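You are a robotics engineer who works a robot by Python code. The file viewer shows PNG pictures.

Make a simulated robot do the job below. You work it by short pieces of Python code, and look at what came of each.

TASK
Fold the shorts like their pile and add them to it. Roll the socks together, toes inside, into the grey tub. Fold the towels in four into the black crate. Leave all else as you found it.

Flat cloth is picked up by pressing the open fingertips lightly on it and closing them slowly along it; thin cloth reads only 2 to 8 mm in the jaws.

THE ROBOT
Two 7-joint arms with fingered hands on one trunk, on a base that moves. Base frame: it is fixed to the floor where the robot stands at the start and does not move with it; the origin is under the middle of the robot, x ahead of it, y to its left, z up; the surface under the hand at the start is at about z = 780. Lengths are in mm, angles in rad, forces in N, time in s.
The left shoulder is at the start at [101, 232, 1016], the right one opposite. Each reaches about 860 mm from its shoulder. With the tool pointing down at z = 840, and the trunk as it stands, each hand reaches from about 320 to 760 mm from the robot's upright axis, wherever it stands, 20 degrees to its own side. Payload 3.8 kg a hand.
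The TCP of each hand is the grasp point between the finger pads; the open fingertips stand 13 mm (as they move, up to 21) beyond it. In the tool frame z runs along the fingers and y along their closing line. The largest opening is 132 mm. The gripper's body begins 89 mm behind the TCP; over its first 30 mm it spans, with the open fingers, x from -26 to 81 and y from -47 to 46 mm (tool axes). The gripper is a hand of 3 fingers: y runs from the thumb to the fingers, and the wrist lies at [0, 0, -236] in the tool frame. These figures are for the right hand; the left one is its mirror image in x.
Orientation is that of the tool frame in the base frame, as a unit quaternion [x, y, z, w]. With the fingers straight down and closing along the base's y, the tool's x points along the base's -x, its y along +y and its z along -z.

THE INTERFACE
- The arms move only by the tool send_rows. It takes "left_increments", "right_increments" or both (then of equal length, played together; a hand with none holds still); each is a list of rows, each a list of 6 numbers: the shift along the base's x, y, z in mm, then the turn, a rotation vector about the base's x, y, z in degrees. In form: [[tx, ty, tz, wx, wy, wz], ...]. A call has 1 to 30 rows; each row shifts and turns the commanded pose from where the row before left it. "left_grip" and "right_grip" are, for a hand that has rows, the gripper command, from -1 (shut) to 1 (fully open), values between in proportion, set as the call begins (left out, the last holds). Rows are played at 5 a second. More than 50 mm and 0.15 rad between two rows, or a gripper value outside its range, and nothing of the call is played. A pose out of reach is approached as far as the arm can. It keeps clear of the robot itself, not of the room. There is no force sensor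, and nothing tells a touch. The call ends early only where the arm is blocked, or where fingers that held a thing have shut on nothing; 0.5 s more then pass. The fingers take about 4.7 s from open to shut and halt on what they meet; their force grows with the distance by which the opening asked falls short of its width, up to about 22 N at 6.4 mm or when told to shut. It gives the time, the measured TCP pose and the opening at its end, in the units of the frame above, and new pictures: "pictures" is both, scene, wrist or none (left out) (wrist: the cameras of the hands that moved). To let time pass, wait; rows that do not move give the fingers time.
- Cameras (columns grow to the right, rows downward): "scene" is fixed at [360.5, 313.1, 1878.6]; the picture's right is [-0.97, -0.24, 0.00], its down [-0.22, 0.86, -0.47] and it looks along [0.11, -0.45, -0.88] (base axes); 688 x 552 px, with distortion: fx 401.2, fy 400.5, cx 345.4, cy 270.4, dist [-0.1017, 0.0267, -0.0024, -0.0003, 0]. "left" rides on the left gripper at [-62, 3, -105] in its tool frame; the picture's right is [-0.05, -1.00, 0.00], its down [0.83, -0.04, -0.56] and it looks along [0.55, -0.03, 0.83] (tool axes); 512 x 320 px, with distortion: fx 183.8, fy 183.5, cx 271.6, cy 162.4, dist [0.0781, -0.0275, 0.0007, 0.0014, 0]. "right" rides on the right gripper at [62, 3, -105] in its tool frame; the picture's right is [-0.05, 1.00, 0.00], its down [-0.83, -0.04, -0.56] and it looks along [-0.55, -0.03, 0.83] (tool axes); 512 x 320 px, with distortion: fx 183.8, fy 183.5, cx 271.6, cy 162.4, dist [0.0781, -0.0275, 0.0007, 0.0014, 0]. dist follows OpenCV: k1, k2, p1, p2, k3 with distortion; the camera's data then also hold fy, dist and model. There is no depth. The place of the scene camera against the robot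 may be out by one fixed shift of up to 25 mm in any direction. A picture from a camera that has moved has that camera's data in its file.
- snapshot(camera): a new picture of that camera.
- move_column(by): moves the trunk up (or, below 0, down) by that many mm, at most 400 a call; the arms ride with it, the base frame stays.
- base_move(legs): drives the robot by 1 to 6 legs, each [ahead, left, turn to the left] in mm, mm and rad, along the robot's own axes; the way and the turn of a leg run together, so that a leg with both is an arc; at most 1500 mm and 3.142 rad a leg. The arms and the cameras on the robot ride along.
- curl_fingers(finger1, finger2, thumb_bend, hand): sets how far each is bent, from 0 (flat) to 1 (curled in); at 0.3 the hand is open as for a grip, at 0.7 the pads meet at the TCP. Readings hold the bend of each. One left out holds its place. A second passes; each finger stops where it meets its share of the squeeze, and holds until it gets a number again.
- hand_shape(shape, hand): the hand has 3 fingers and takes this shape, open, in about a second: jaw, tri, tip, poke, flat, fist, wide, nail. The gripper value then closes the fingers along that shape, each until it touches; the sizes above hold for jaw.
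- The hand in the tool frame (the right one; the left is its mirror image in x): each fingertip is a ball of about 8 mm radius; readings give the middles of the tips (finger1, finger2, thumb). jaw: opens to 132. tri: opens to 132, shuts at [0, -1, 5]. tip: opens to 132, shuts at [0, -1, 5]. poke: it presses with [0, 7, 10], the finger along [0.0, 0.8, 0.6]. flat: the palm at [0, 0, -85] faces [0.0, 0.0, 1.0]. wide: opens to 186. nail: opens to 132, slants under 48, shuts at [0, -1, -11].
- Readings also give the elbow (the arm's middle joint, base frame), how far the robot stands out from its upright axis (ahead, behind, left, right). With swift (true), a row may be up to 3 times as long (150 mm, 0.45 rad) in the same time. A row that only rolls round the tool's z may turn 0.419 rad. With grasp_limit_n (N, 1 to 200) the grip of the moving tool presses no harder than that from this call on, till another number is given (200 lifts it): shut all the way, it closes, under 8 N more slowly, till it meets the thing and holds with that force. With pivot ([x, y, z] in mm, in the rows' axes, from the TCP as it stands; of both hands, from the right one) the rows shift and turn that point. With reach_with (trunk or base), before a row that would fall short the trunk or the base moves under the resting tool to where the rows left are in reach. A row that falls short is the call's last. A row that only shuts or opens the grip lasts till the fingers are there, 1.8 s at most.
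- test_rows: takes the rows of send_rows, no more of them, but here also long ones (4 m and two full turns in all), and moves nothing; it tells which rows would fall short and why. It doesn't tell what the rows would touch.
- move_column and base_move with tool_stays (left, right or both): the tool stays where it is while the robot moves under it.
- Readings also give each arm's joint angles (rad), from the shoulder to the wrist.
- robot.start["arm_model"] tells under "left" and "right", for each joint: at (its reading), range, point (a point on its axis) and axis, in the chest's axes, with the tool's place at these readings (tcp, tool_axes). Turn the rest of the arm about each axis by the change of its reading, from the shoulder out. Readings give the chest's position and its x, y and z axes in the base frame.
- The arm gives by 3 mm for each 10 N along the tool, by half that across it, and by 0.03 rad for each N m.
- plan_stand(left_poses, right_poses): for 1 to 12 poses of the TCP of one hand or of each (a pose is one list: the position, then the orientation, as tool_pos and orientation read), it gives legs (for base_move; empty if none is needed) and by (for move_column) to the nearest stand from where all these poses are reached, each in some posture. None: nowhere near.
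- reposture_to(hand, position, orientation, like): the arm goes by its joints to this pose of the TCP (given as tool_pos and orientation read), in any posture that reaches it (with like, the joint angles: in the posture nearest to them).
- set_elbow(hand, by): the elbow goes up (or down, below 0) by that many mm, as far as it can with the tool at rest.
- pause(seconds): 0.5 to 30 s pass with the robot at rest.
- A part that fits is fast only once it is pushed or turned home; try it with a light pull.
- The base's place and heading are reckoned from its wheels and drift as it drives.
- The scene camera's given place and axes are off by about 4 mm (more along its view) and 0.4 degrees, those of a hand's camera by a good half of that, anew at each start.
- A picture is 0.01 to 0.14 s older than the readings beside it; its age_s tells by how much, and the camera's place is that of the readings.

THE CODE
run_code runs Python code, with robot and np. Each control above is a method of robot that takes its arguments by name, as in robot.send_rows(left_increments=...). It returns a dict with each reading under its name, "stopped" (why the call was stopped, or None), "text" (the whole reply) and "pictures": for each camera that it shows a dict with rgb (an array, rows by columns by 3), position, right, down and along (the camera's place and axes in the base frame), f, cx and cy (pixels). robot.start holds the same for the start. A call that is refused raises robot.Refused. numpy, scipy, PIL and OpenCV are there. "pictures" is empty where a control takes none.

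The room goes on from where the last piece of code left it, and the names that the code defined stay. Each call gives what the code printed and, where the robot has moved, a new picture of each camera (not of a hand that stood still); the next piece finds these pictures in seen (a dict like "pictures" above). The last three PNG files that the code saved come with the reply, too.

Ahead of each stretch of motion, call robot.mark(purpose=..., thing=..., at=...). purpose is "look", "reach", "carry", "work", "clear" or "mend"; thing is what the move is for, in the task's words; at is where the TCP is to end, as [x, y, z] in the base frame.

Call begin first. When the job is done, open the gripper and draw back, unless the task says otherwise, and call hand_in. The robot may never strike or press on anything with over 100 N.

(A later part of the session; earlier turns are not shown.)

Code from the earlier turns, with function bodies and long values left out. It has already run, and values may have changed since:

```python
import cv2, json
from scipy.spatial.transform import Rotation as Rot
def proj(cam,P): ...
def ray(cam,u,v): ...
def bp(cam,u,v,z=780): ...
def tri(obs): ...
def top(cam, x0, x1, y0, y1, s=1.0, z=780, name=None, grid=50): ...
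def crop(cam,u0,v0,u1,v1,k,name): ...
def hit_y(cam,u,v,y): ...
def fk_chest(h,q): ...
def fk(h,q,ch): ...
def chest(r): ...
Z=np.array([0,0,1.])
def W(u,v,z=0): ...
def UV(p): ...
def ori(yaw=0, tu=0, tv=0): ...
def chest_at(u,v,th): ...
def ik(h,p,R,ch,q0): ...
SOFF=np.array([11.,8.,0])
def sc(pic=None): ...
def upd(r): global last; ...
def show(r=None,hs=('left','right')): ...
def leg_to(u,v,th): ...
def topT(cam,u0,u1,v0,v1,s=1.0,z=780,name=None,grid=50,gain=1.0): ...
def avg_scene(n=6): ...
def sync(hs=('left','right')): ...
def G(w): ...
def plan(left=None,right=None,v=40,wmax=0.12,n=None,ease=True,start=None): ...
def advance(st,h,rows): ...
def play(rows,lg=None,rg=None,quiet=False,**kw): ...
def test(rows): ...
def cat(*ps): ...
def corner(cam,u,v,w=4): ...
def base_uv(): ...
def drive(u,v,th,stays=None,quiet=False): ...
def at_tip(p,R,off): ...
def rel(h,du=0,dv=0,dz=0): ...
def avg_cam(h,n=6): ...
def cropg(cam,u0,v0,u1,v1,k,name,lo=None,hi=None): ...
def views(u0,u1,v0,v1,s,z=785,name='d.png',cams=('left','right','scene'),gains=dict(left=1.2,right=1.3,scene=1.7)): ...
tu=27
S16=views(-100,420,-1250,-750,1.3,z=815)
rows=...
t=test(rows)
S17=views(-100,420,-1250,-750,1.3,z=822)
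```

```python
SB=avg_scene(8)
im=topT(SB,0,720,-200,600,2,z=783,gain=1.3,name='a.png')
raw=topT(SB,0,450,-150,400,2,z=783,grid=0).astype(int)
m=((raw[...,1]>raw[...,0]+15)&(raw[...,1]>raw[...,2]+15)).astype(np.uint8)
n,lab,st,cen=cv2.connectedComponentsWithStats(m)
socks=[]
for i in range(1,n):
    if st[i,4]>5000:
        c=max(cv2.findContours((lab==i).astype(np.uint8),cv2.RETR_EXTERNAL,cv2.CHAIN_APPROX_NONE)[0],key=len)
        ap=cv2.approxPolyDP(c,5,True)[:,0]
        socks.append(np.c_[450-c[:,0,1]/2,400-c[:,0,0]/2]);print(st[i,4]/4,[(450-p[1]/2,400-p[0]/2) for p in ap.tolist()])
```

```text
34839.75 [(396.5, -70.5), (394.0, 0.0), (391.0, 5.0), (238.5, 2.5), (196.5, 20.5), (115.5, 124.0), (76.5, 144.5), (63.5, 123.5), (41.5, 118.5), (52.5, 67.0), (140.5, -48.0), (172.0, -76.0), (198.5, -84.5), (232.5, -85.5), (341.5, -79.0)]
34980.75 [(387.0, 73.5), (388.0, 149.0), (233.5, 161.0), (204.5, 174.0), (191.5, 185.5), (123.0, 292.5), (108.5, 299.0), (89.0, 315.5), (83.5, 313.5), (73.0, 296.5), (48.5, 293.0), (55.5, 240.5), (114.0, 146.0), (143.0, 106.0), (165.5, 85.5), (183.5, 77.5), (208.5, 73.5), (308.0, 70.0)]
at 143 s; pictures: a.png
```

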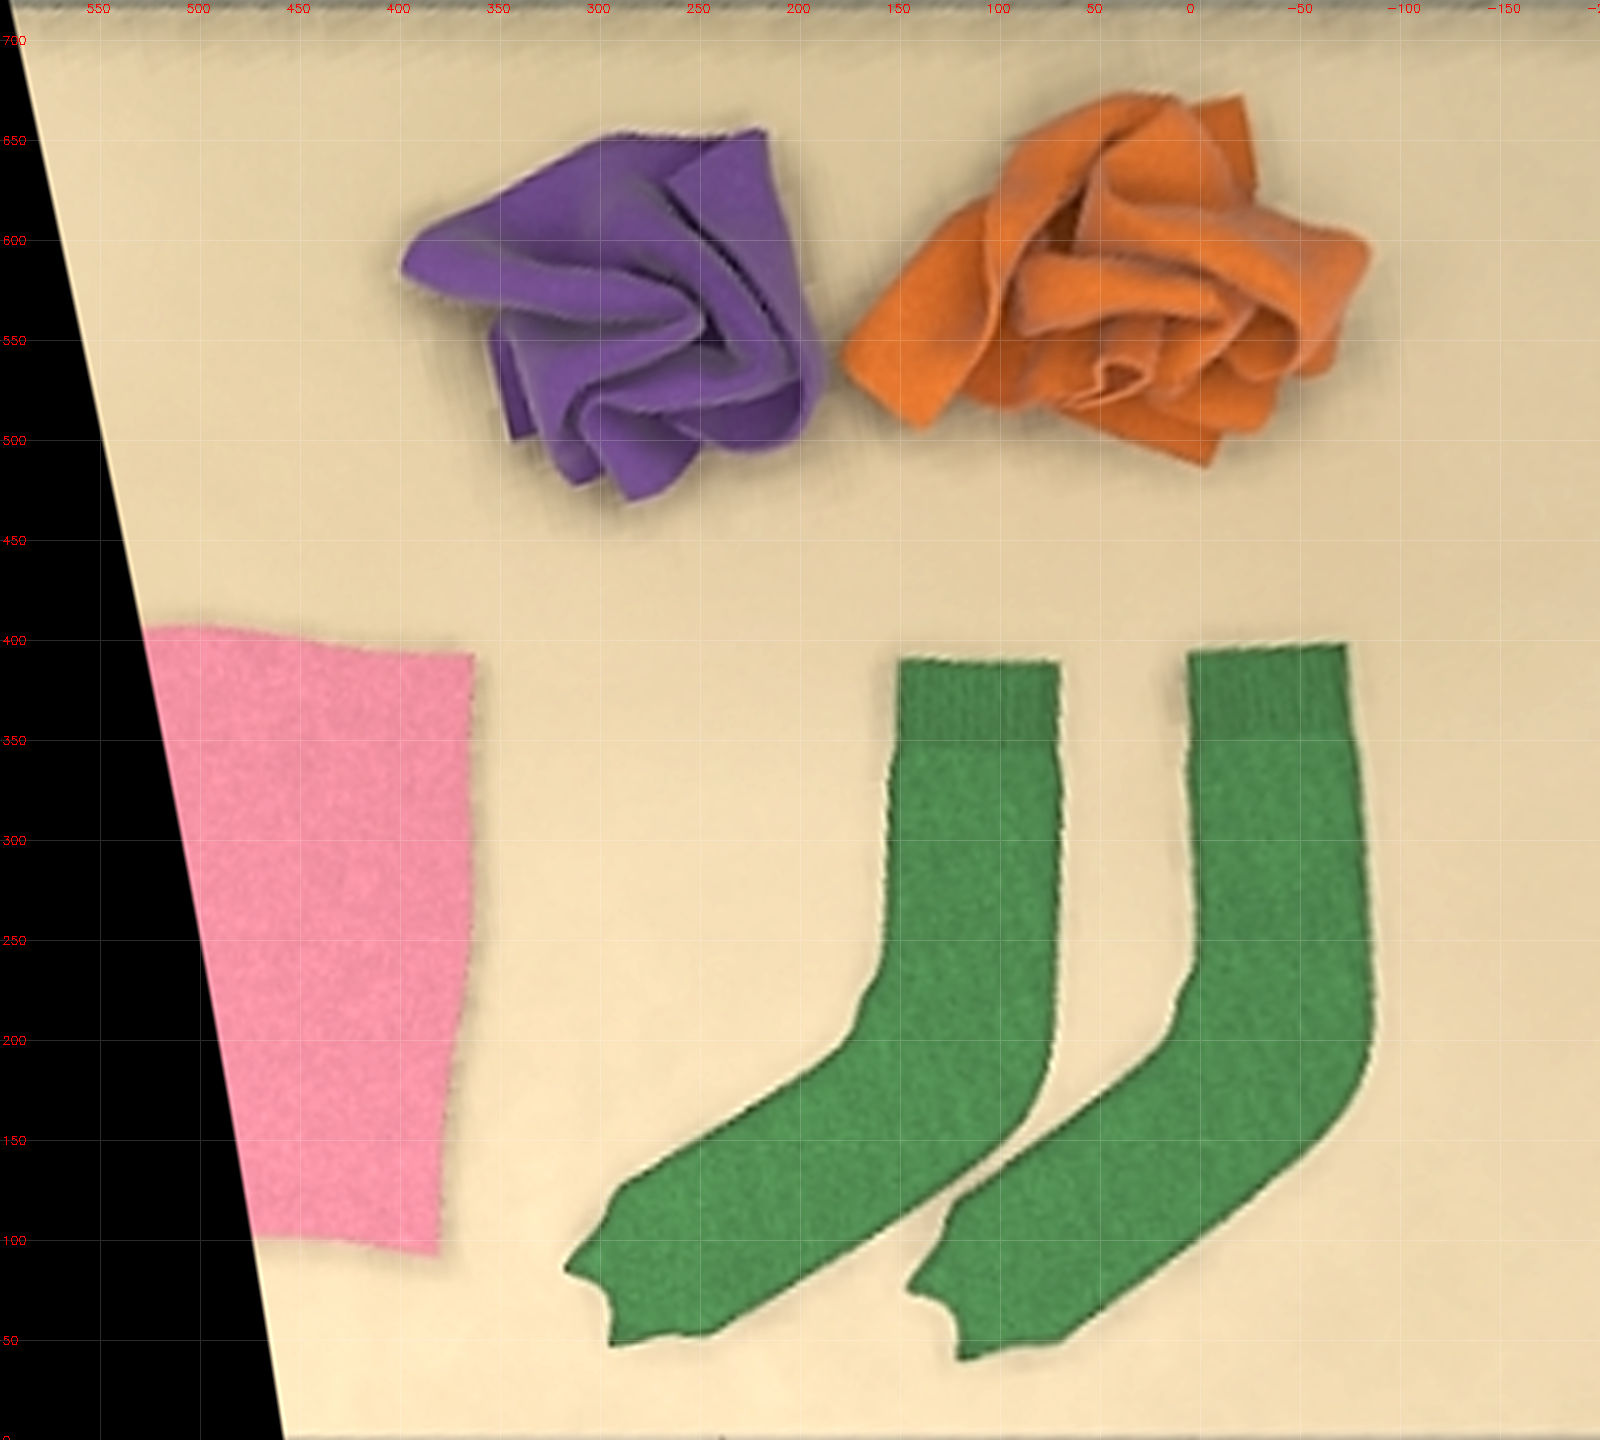

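```python
robot.mark(purpose='reach',thing='socks',at=W(356,112,795).tolist())
r=drive(-235,90,0)
rows=plan(left=[(W(93,266,835),ori(32))],right=[(W(356,112,835),ori(89))],v=30)
t=test(rows);print(t['text'][:30])
if 'every row is in reach' in t: r=play(rows,lg=38,rg=38)
S18=views(0,450,-150,400,1.2,z=783)
```

```text
t 152.4 stopped None base [-241.7   75.9   -0.2] chest z 1004.8
   left [211.3 186.  940.2] 45.5 [ 2.35  1.15 -1.24  1.99 -1.24  1.69  1.41]
   right [210.9 -40.8 939.5] 45.8 [ 2.32  1.17 -1.2   2.    1.9  -1.71 -1.76]
every row is in reach
left fin
t=155.2 N=10 left uvz=[ 93.  265.8 835.4] err=[-0.  -0.2  0.4] [ 0.  -0.1 -0.1] w=37.8 q=[ 1.61  1.28 -0.62  2.51 -1.33  1.84  0.61] tips=[[-11.7, 26.8, 5.4], [10.9, 27.0, 4.8], [-0.6, -27.9, 3.7]]
t=155.2 N=10 right uvz=[355.4 111.1 835.4] err=[-0.6 -0.9  0.4] [-0.3 -0.2 -0.1] w=37.4 q=[ 2.24  0.5  -1.36  1.05  1.7  -1.62 -2.08] tips=[[11.8, 27.4, 5.2], [-11.6, 27.3, 5.0], [0.1, -28.4, 4.2]]
at 155 s; pictures: scene, right, left, d.png
```

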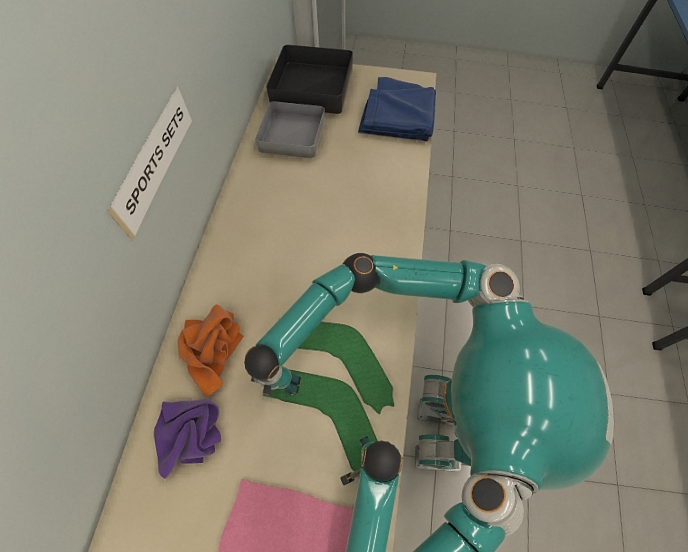

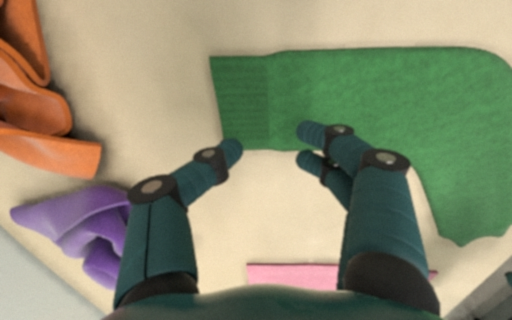

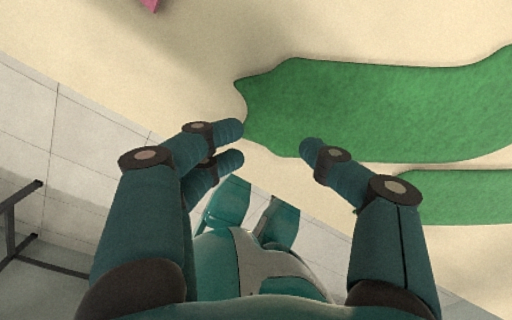

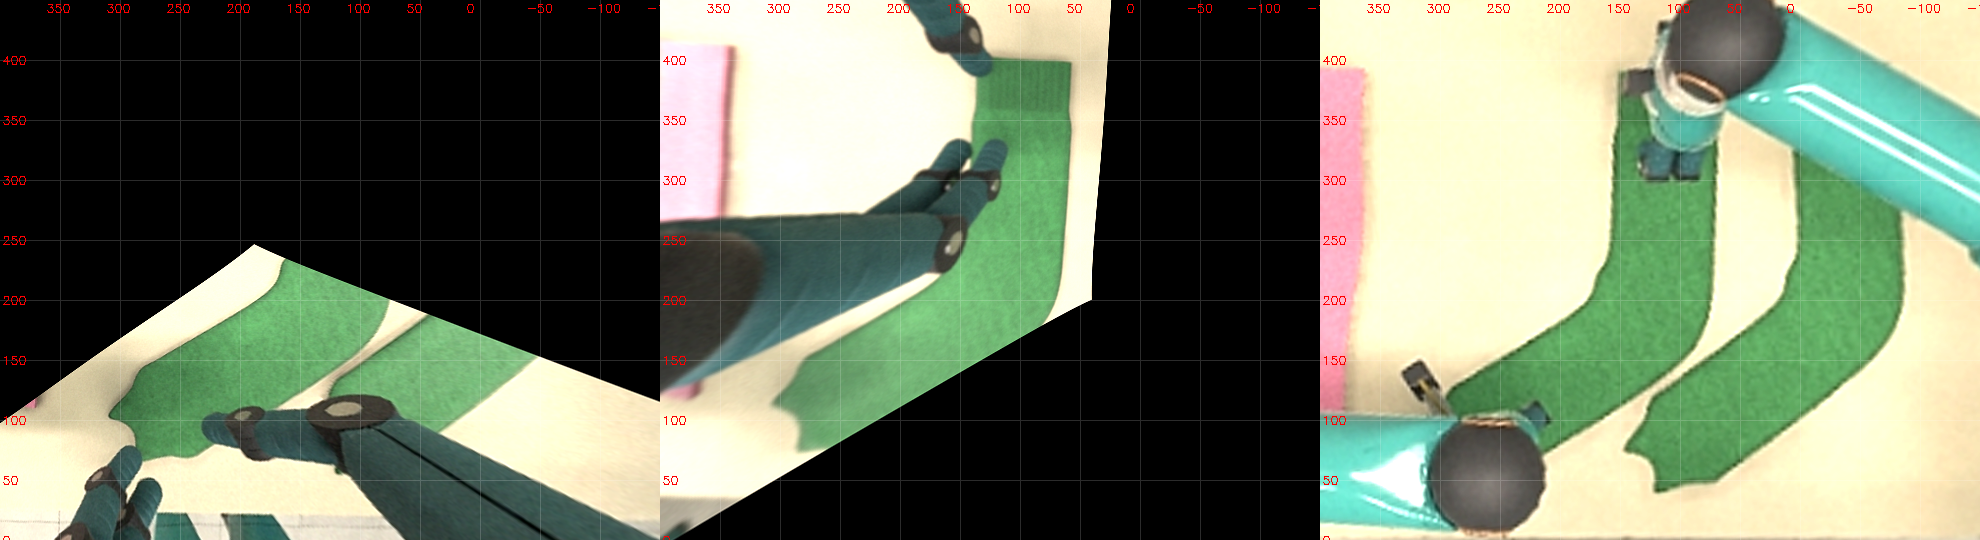

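```python
DR=dict(R=Rot.identity(),t=np.zeros(3))
def setdrift(ps,ph):
    # ps: points (u,v) in the plain scene frame; ph: the same in the hands' frame
    a=np.array([W(*p) for p in ps]);b=np.array([W(*p) for p in ph])
    ac,bc=a-a.mean(0),b-b.mean(0)
    ang=np.arctan2(np.cross(ac,bc)[:,2].sum(),(ac*bc).sum())
    DR['R']=Rot.from_rotvec(ang*Z);DR['t']=b.mean(0)-DR['R'].apply(a.mean(0));print('drift deg',np.degrees(ang))
def S2H(u,v): return UV(DR['R'].apply(W(u,v))+DR['t'])[:2]
def sc0(pic=None):
    c=dict(pic if pic is not None else robot.snapshot(camera='scene')['pictures']['scene']); c['position']=c['position']+SOFF; return c
def sc(pic=None):
    c=sc0(pic); c['position']=DR['R'].apply(c['position'])+DR['t']
    for k in ('right','down','along'): c[k]=DR['R'].apply(c[k])
    return c
setdrift([(85,316),(389,111),(76.5,144.5)],[(104,309),(400,96),(92,139)])
print([S2H(*p).round() for p in [(93,266),(356,112),(87,94),(363,-36)]])
rows=plan(left=[(W(111,258,812),ori(30.5)),(W(111,258,791.5),ori(30.5))],right=[(W(367,97,815),ori(88)),(W(367,97,795.5),ori(88))],v=16)
r=play(rows)
```

```text
drift deg -1.7154155675126912
[array([110., 260.]), array([369.,  98.]), array([99., 88.]), array([371., -50.])]
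t=156.7 N=5 left uvz=[110.8 258.5 792.9] err=[-0.2  0.5  1.4] [ 0.1  0.  -0. ] w=38.1 q=[ 1.56  1.26 -0.77  2.47 -1.5   1.76  0.52] tips=[[-11.7, 26.8, 5.4], [10.9, 27.0, 4.8], [-0.6, -27.9, 3.7]]
t=156.7 N=5 right uvz=[366.8  96.9 796.1] err=[-0.2 -0.1  0.6] [-0.2 -0.2  0.1] w=37.4 q=[ 2.18  0.51 -1.38  1.05  1.66 -1.56 -2.1 ] tips=[[11.8, 27.4, 5.2], [-11.6, 27.3, 5.0], [0.1, -28.4, 4.2]]
at 157 s; pictures: scene, right, left
```

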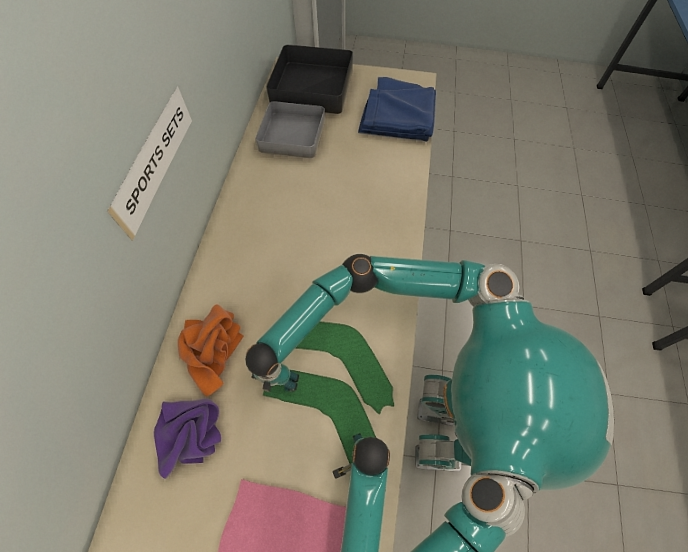

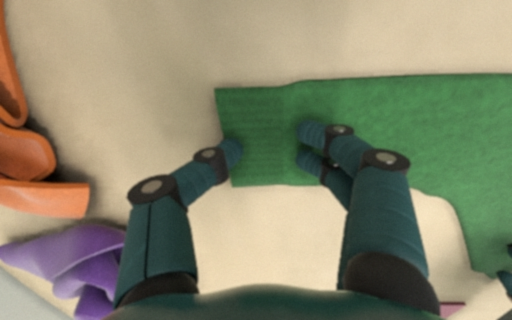

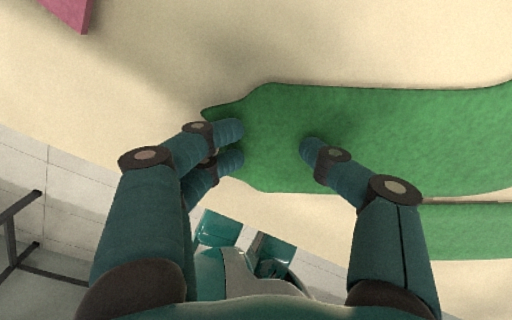

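```python
def dirv(yaw): return np.array([-np.sin(np.radians(yaw)),np.cos(np.radians(yaw))])   # tool y in (u,v)
d=dirv(30.5)
r=play(plan(left=[rel('left',0,0,-.4)],right=[rel('right',0,0,-1.5)],n=1),quiet=True)
rows=plan(left=[rel('left',-17*d[0],-17*d[1],0)],right=[rel('right',-17,0,0)],n=7,ease=False)
r=play(cat(rows,{h:np.zeros((1,6)) for h in rows}),lg=0,rg=0)
robot.mark(purpose='carry',thing='socks',at=W(354,-50,815).tolist())
r=play(plan(left=[rel('left',0,-3,40),rel('left',-6,-50,130)],right=[rel('right',0,-3,40),rel('right',0,-45,130)],v=25))
cropg(sc(),250,300,420,490,6,'a.png',10,200)
```

```text
t=159.0 N=8 left uvz=[119.  243.2 793.8] err=[-0.6 -0.2  2.7] [-0.1 -0.1 -0. ] w=0.0 q=[ 1.6   1.2  -0.79  2.43 -1.52  1.78  0.55] tips=[[-12.0, 10.5, 5.7], [12.3, 8.0, 6.2], [0.3, -6.2, 6.0]]
t=159.0 N=8 right uvz=[349.9  97.3 796.7] err=[-0.1  0.3  2.7] [-0.2 -0.2  0.1] w=0.0 q=[ 2.17  0.55 -1.37  1.16  1.65 -1.56 -2.03] tips=[[12.3, 6.0, 6.6], [-11.7, 6.7, 6.3], [0.5, -7.3, 5.1]]
t=161.1 N=8 left uvz=[113.7 193.5 921.3] err=[0.1 0.2 0.2] [-0.   0.1 -0. ] w=0.0 q=[ 2.17  1.15 -0.96  2.27 -1.12  1.77  0.66] tips=[[-12.0, 9.6, 5.4], [12.1, 7.3, 6.0], [-0.6, -6.7, 5.2]]
t=161.1 N=8 right uvz=[349.6  51.5 924.3] err=[-0.4 -0.5  0.3] [-0.2 -0.2  0.2] w=0.0 q=[ 2.35  0.68 -1.31  1.16  1.78 -1.75 -2.1 ] tips=[[12.2, 5.1, 6.2], [-12.0, 4.9, 4.5], [-0.3, -6.9, 3.6]]
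at 161 s; pictures: scene, right, left, a.png
```

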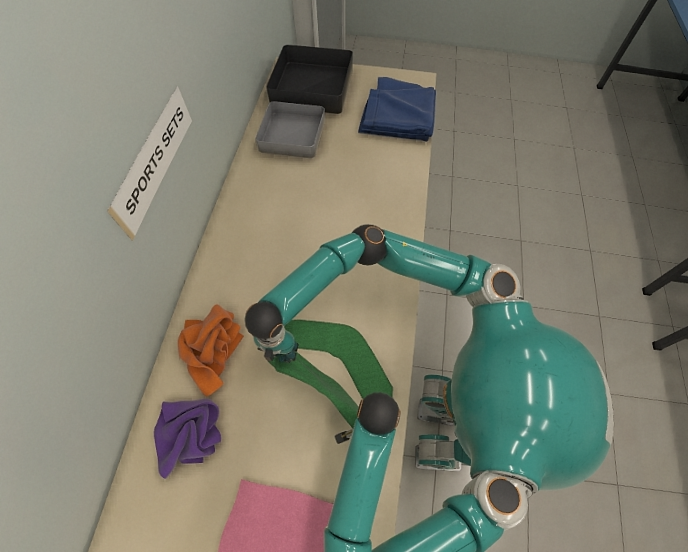

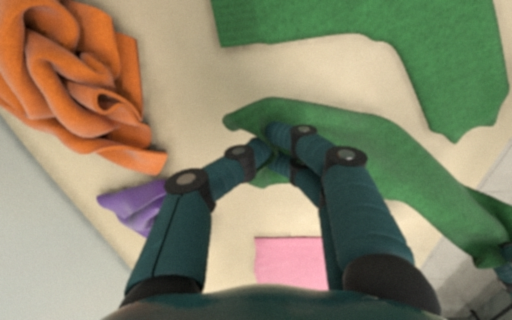

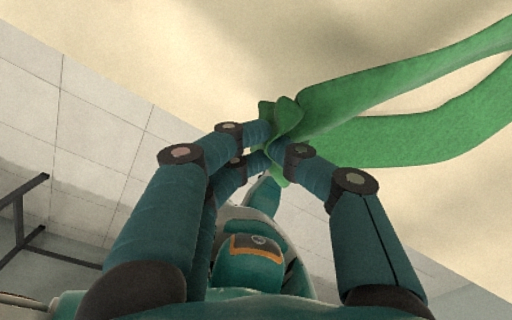

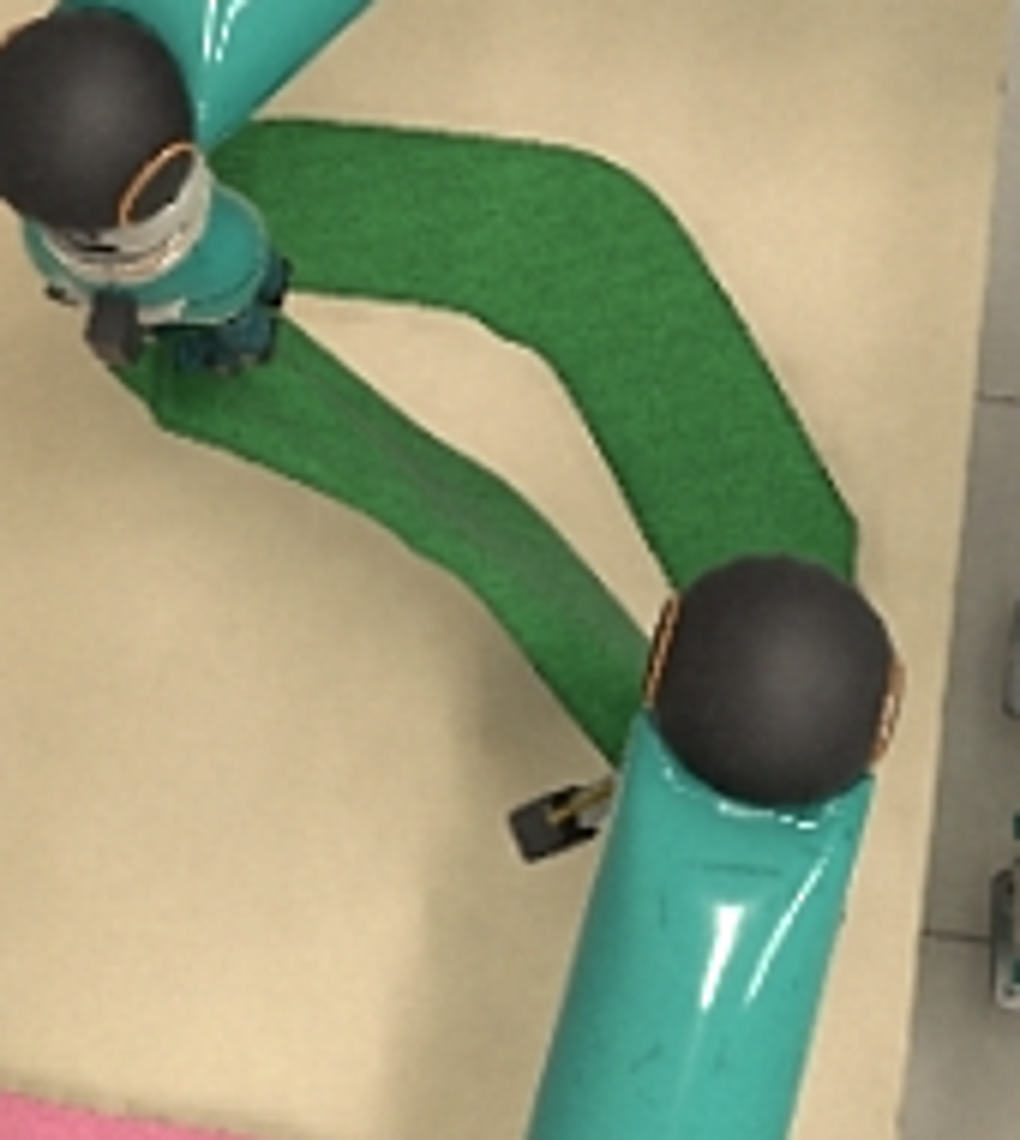

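```python
c=sc(seen['scene'])
p,res=tri([(c,250+505/6,300+480/6),(seen['right'],388,119)]);print('heel',UV(p),res)
p,res=tri([(c,250+452/6,300+575/6),(seen['right'],415,205)]);print('ankle',UV(p),res)
print('B heel',S2H(178,-78),'B ankle',S2H(205,14))
print([UV(bp(seen['right'],*q,z=783)).round() for q in [(220,46),(457,141),(494,126)]])
```

```text
heel [217.82  77.54 821.16] [2.1, 2.1]
ankle [225.28 132.6  902.86] [2.3, 2.3]
B heel [185.13 -86.88] B ankle [214.87   4.27]
[array([403.,  -6., 783.]), array([ 95., 137., 783.]), array([ 57., 118., 783.])]
at 161 s; pictures: none, as the robot has not moved
```

```python
nv=np.array([-.455,-.89]);heel=np.array([185,-87.]);off=np.array([122.5,-62.5])
path=[(40,922),(46,890),(80,856),(109,813)]
Lk=[];Rk=[]
for d,z in path:
    c=heel-nv*d; c=c+np.array([-3,2])*(d/109)
    Lk.append((W(*(c-off),z-2),ori(35.5)));Rk.append((W(*(c+off),z+1),ori(91.5)))
print(UV(Lk[-1][0]),UV(Rk[-1][0]))
rows=plan(left=Lk,right=Rk,v=24)
t=test(rows);print(t['text'][:30])
if 'every row is in reach' in t: r=play(rows)
cropg(sc(),250,280,420,440,6,'a.png',10,200)
```

```text
[109.09  74.51 811.  ] [354.1  -50.49 814.  ]
every row is in reach
left fin
t=165.1 N=15 left uvz=[108.8  74.4 811. ] err=[-0.3 -0.1  0. ] [-0.  -0.   0.1] w=0.0 q=[ 2.13  0.73 -1.25  2.16 -1.46  1.59  0.96] tips=[[-12.0, 9.6, 5.4], [12.1, 7.3, 6.0], [-0.6, -6.7, 5.2]]
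t=165.1 N=15 right uvz=[353.5 -50.7 813.8] err=[-0.6 -0.2 -0.2] [-0.2 -0.  -0.2] w=0.0 q=[ 2.09  0.94 -1.33  1.43  1.67 -1.59 -2.21] tips=[[12.2, 5.1, 6.2], [-12.0, 4.9, 4.5], [-0.3, -6.9, 3.6]]
at 165 s; pictures: scene, right, left, a.png
```

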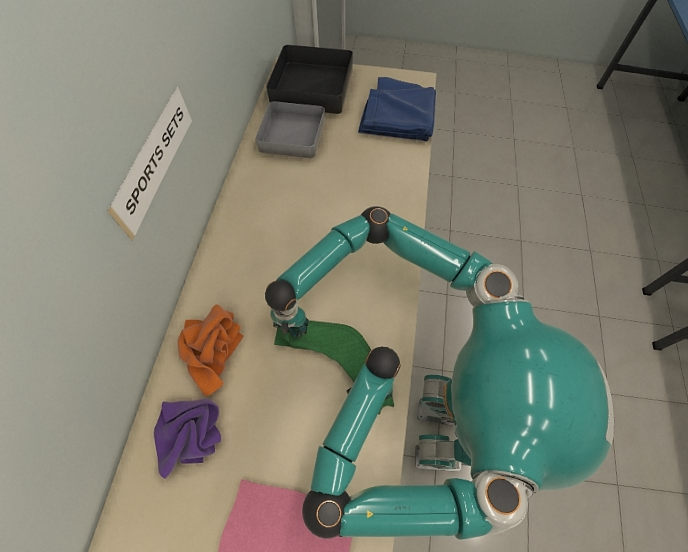

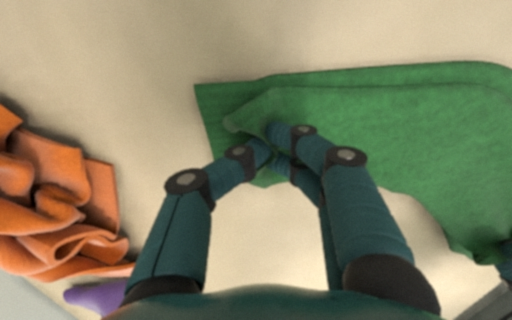

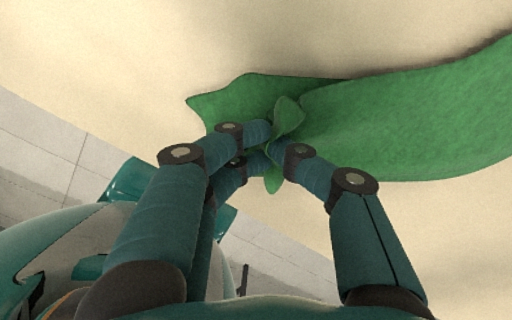

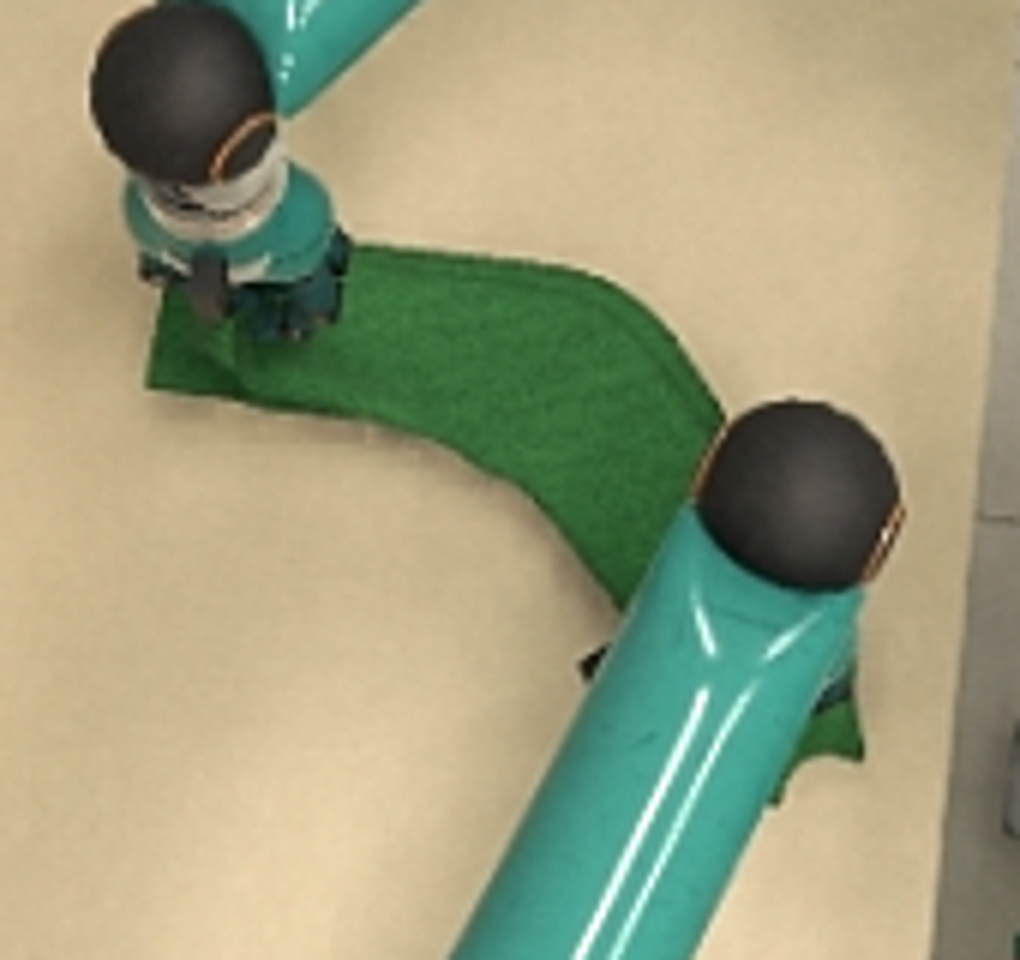

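```python
robot.mark(purpose='clear',thing='socks',at=W(150,260,930).tolist())
d=dirv(35.5)
r=play(plan(left=[rel('left',8*d[0],8*d[1],2)],right=[rel('right',8,0,2)],n=2,ease=False),lg=44,rg=44,quiet=True)
robot.mark(purpose='reach',thing='socks',at=W(88,103,800).tolist())
rows=plan(left=[rel('left',0,12,45),(W(160,230,900),ori(40)),(W(200,300,920),ori(45))],right=[rel('right',0,0,45),(W(220,0,885),ori(65)),(W(92,98,850),ori(35.5))],v=35)
t=test(rows);print(t['text'][:30])
if 'every row is in reach' in t: r=play(rows,rg=34)
S19=views(0,450,-150,250,1.6,z=786,cams=('right','scene'))
```

```text
every row is in reach
left fin
t=168.9 N=12 left uvz=[199.7 300.  920.4] err=[-0.3  0.   0.4] [-0.4  0.1 -0.2] w=43.1 q=[ 2.08  1.44 -1.03  2.06 -1.21  1.78  0.38] tips=[[-11.7, 30.1, 5.0], [11.8, 29.9, 4.2], [0.1, -30.4, 3.7]]
t=168.9 N=12 right uvz=[ 91.1  98.2 850.4] err=[-0.9  0.2  0.4] [-0.4 -0.2 -0.1] w=33.4 q=[ 2.37  0.72 -1.36  2.14  1.85 -1.47 -0.27] tips=[[12.5, 25.7, 5.1], [-12.0, 24.1, 4.9], [0.7, -25.3, 3.7]]
at 169 s; pictures: scene, right, left, d.png
```

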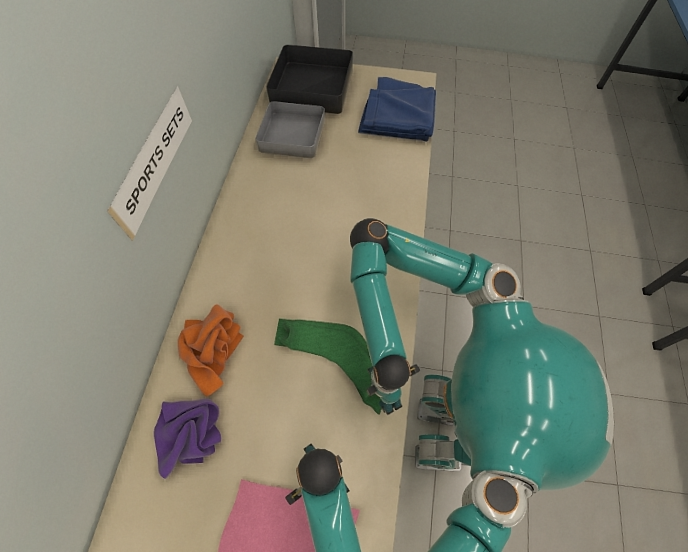

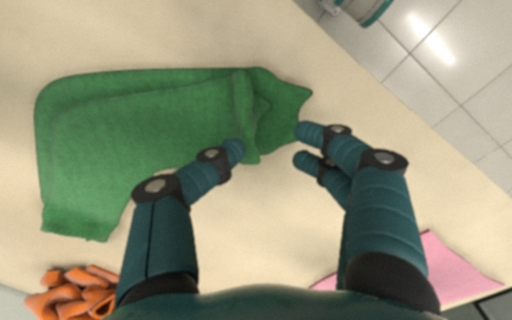

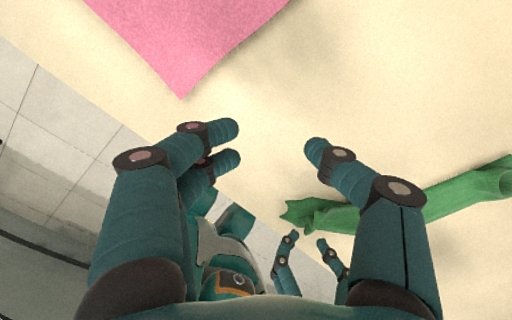

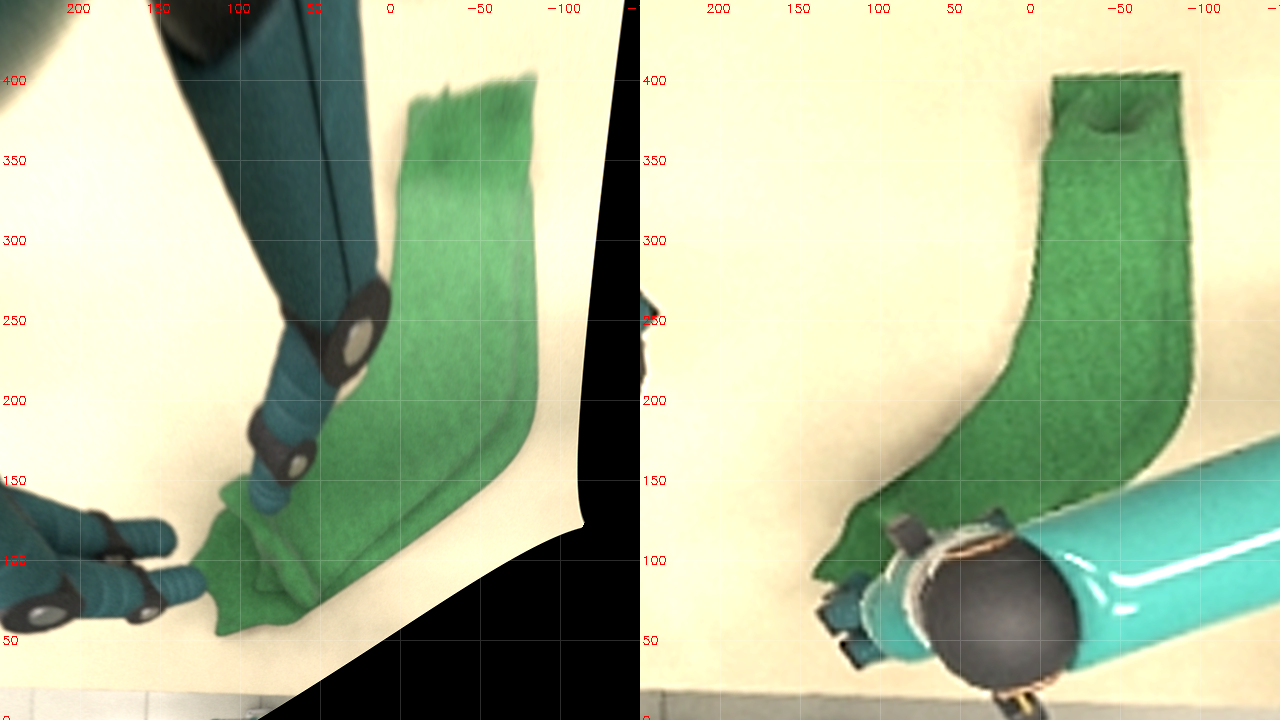

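```python
cropg(avg_cam('right'),170,50,340,190,6,'a.png',10,200);cropg(avg_cam('left'),260,140,512,260,5,'b.png',10,200)
```

```text
at 169 s; pictures: a.png, b.png
```

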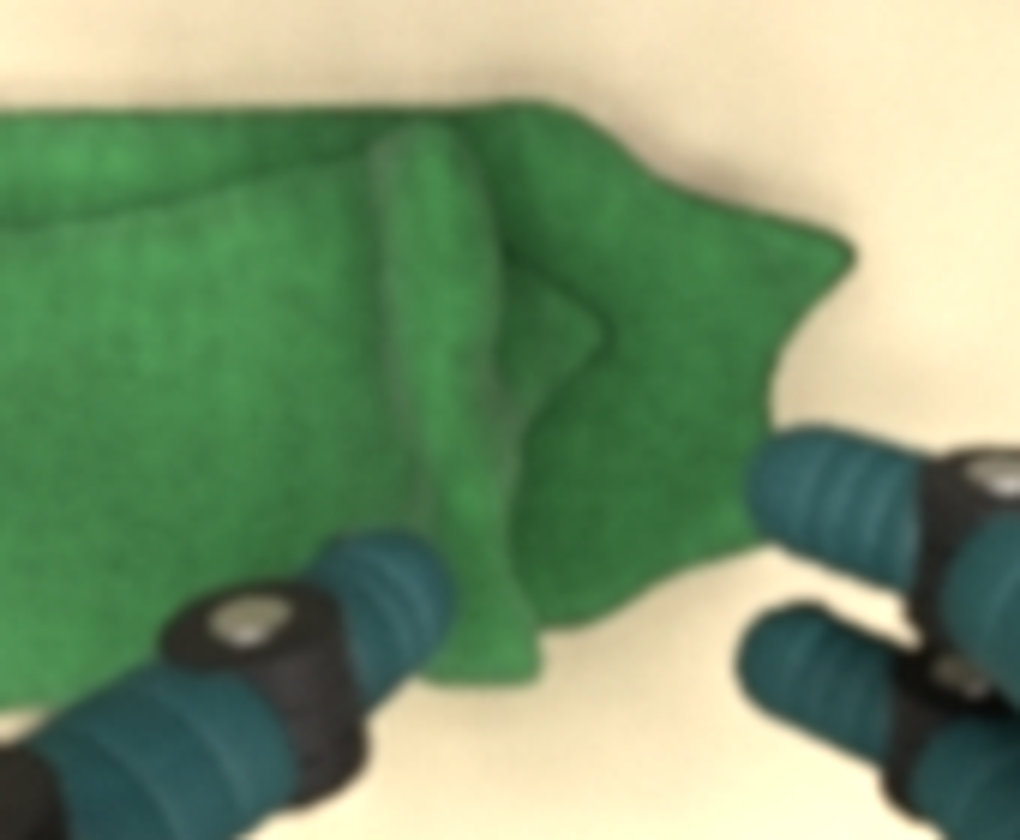

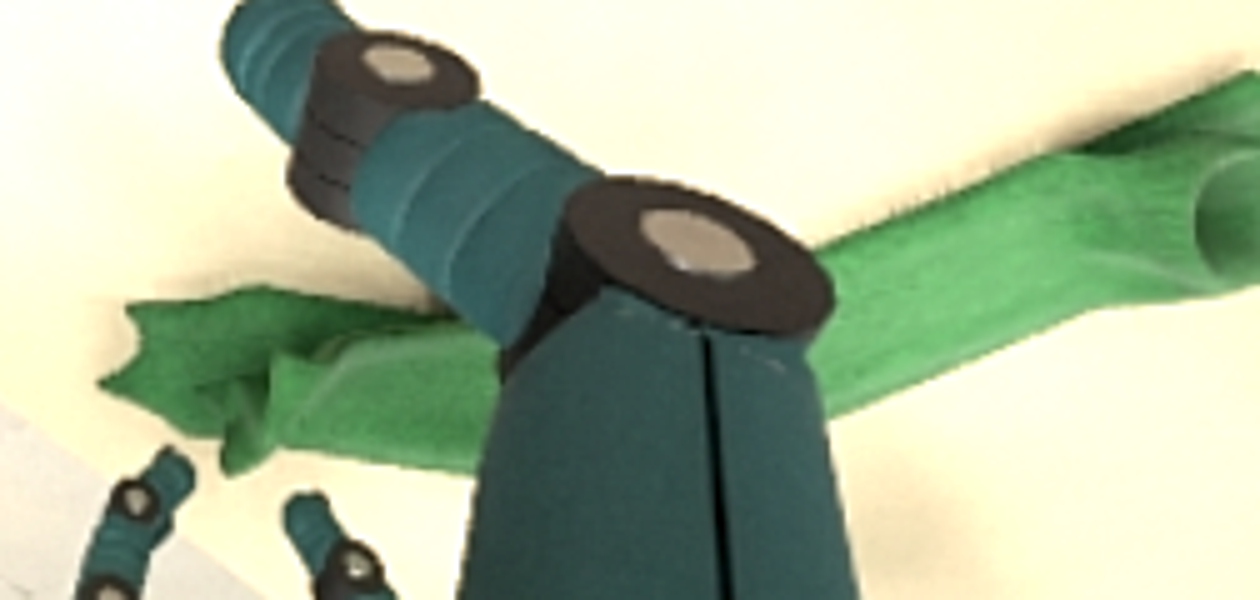

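```python
cr=robot.snapshot(camera='right')['pictures']['right'];cl=robot.snapshot(camera='left')['pictures']['left']
for nm,p,z in [('notch',(298.3,115),784),('spike',(312,92.5),784),('foot',(255,125),786),('topspike',(271,105),788),('edgeR',(258,67),784),('edgeL',(263,154),784),('heelside',(120,69),784)]:
    print(nm,UV(bp(cr,*p,z=z)).round(1))
print('ridge end',*[UV(tri([(cr,*a),(cl,*b)])[0]).round() for a,b in [((241,71),(260+232/5,140+472/5)),((255,163),(260+275/5,140+355/5)),((312,92.5),(260+100/5,140+383/5))]])
```

```text
notch [ 76.1 117.6 784. ]
spike [ 53.7 115.4 784. ]
foot [106.1  87.6 786. ]
topspike [ 81.   90.1 788. ]
edgeR [ 62.   65.4 784. ]
edgeL [131.2 111.6 784. ]
heelside [124.8 -27.4 784. ]
ridge end [ 71.  55. 794.] [131. 106. 804.] [ 55. 116. 779.]
at 169 s; pictures: none, as the robot has not moved
```

```python
def oriR(yaw,tilt): return ori(yaw)*Rot.from_rotvec([-np.radians(tilt),0,0])
S_org=np.array([76.,118.]);S_yaw=34.5
def SP(s,z,lat=0):
    d=-dirv(S_yaw);n=np.array([-d[1],d[0]]);return W(*(S_org+s*d+lat*n),z)
robot.mark(purpose='work',thing='socks',at=SP(24,796).tolist())
r=play(plan(right=[(SP(24,822,2),oriR(S_yaw,-1.5)),(SP(24,795,2),oriR(S_yaw,-1.5))],v=18),rg=59)
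cropg(robot.snapshot(camera='right')['pictures']['right'],150,50,360,230,5,'a.png',10,200)
```

```text
t=170.1 N=5 right uvz=[ 90.6  99.4 796.4] err=[-0.7  0.1  1.4] [-0.1  0.  -0.2] w=58.3 q=[ 2.31  0.66 -1.46  2.15  1.72 -1.41 -0.2 ] tips=[[12.4, 37.0, 5.1], [-11.8, 37.0, 5.0], [-0.1, -37.8, 3.3]]
at 170 s; pictures: scene, right, a.png
```

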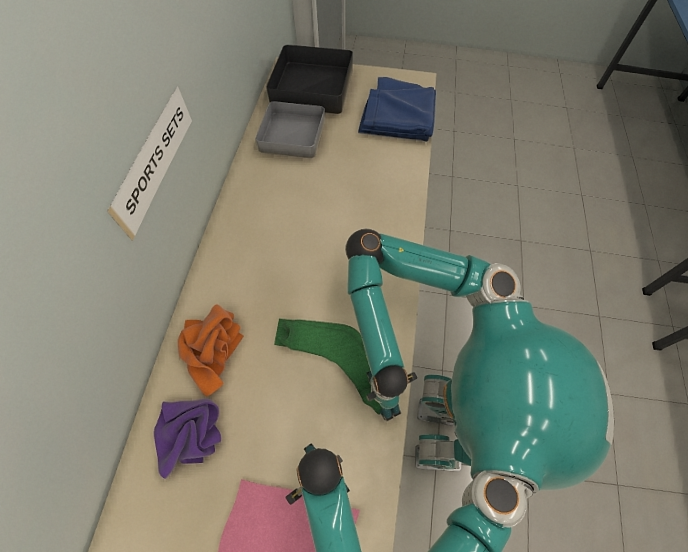

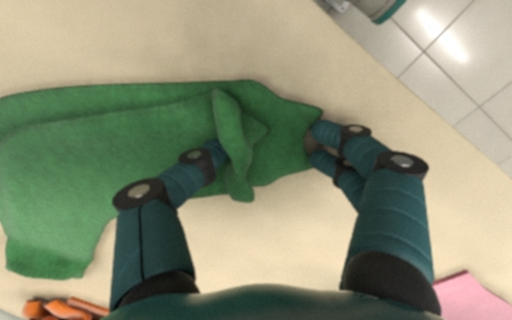

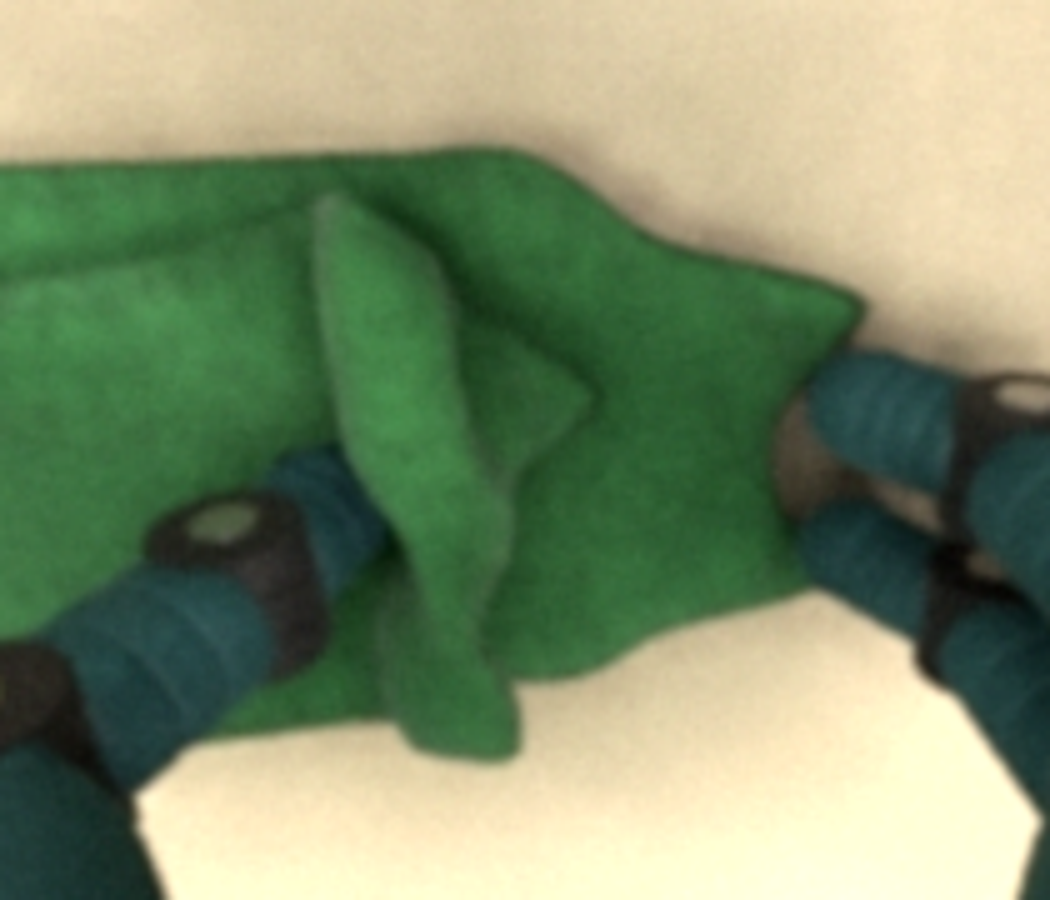

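```python
rows=plan(right=[SP(50,794.5,2)],n=10,ease=False)
r=play(cat(rows,{'right':np.zeros((1,6))}),rg=0,grasp_limit_n=10)
def look2(k=5):
    D={h:robot.snapshot(camera=h)['pictures'][h] for h in ('left','right')}
    cropg(D['right'],130,40,380,240,4,'a.png',10,200);cropg(D['left'],260,120,512,280,4,'b.png',10,220);return D
D=look2()
```

```text
t=172.9 N=11 right uvz=[104.7  78.6 797.1] err=[-1.3  0.7  2.6] [-0.2 -0.1 -0. ] w=1.8 q=[ 2.29  0.74 -1.46  2.18  1.71 -1.42 -0.26] tips=[[12.0, 6.3, 6.3], [-11.9, 6.2, 6.3], [0.6, -14.8, 3.3]]
at 173 s; pictures: scene, right, a.png, b.png
```

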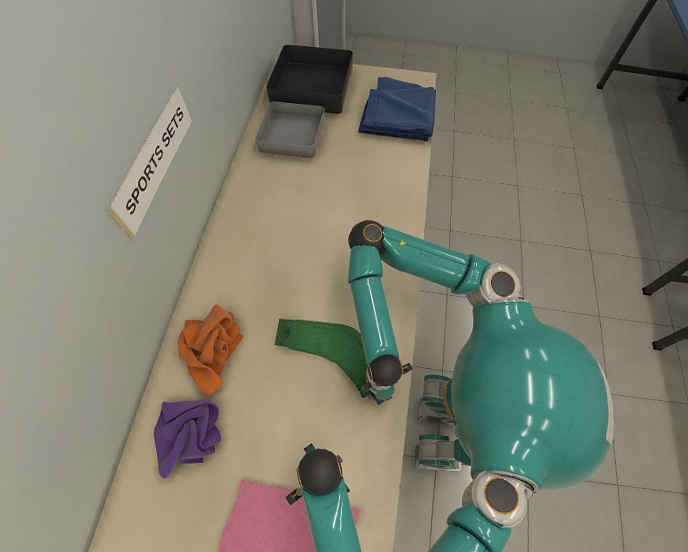

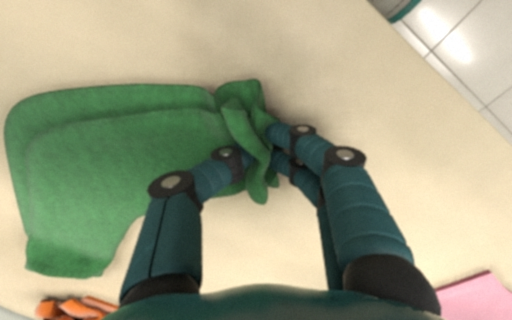

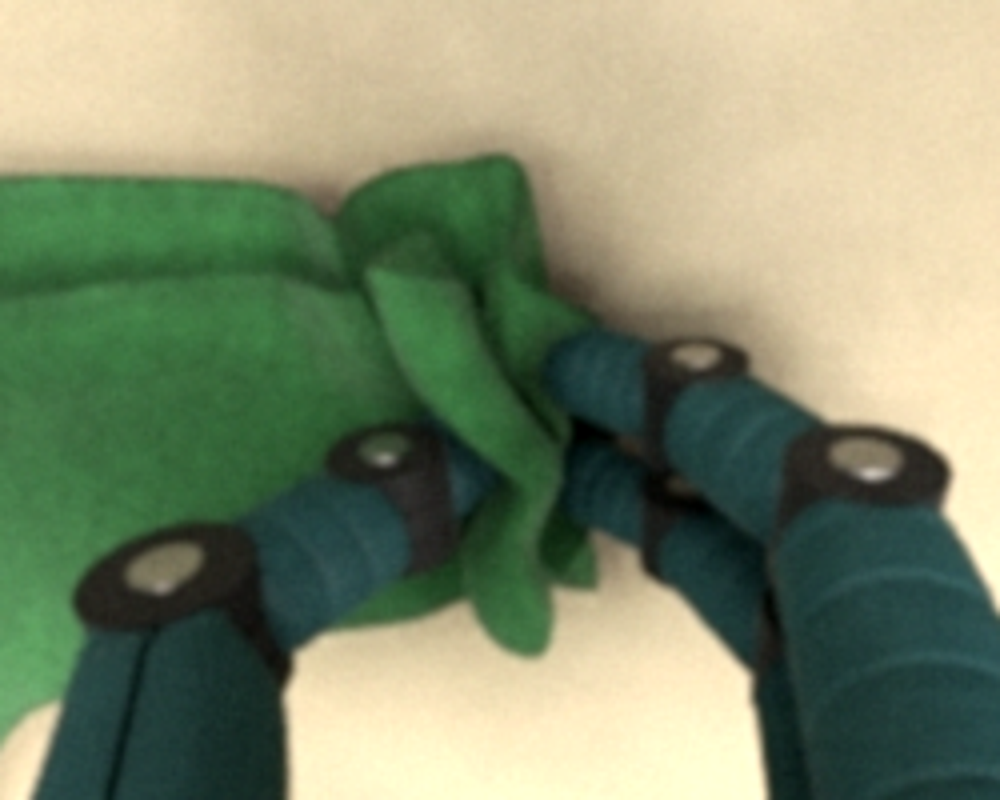

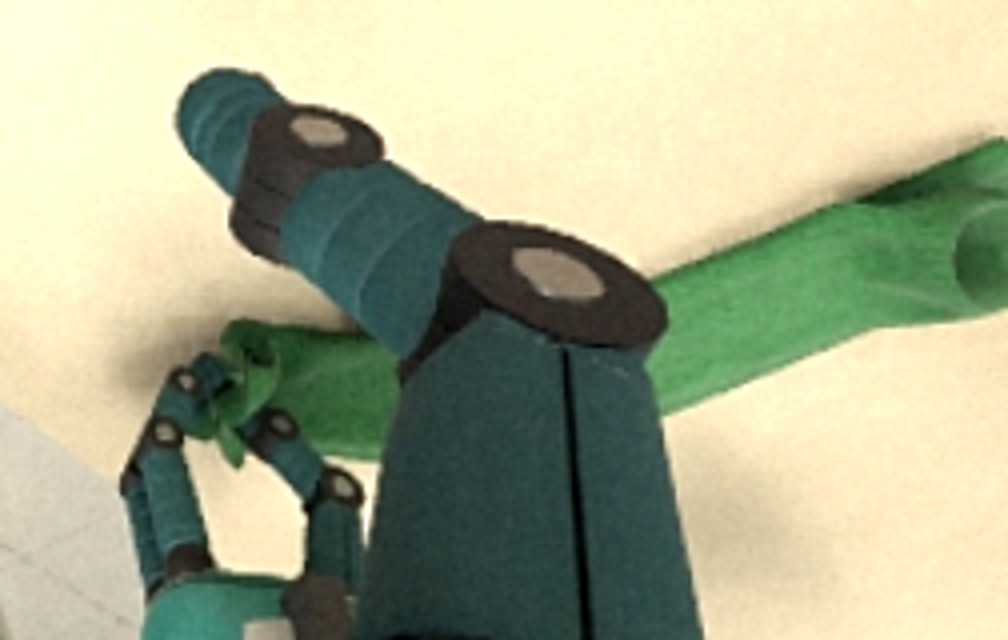

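```python
rows=plan(right=[(SP(56,820,2),oriR(S_yaw,15)),(SP(76,828,2),oriR(S_yaw,36)),(SP(88,817,2),oriR(S_yaw,45))],v=14,wmax=.13)
t=test(rows);print(t['text'][:30])
if 'every row is in reach' in t: r=play(rows)
D=look2()
```

```text
every row is in reach
right fi
t=175.4 N=8 right uvz=[127.3  46.1 818.1] err=[-0.2 -0.5  1.1] [0.1 0.1 0. ] w=0.2 q=[ 1.78  1.2  -1.17  2.06  2.21 -1.1  -1.08] tips=[[12.0, 6.3, 6.3], [-11.1, 3.9, 6.2], [0.1, -12.7, 2.7]]
at 175 s; pictures: scene, right, a.png, b.png
```

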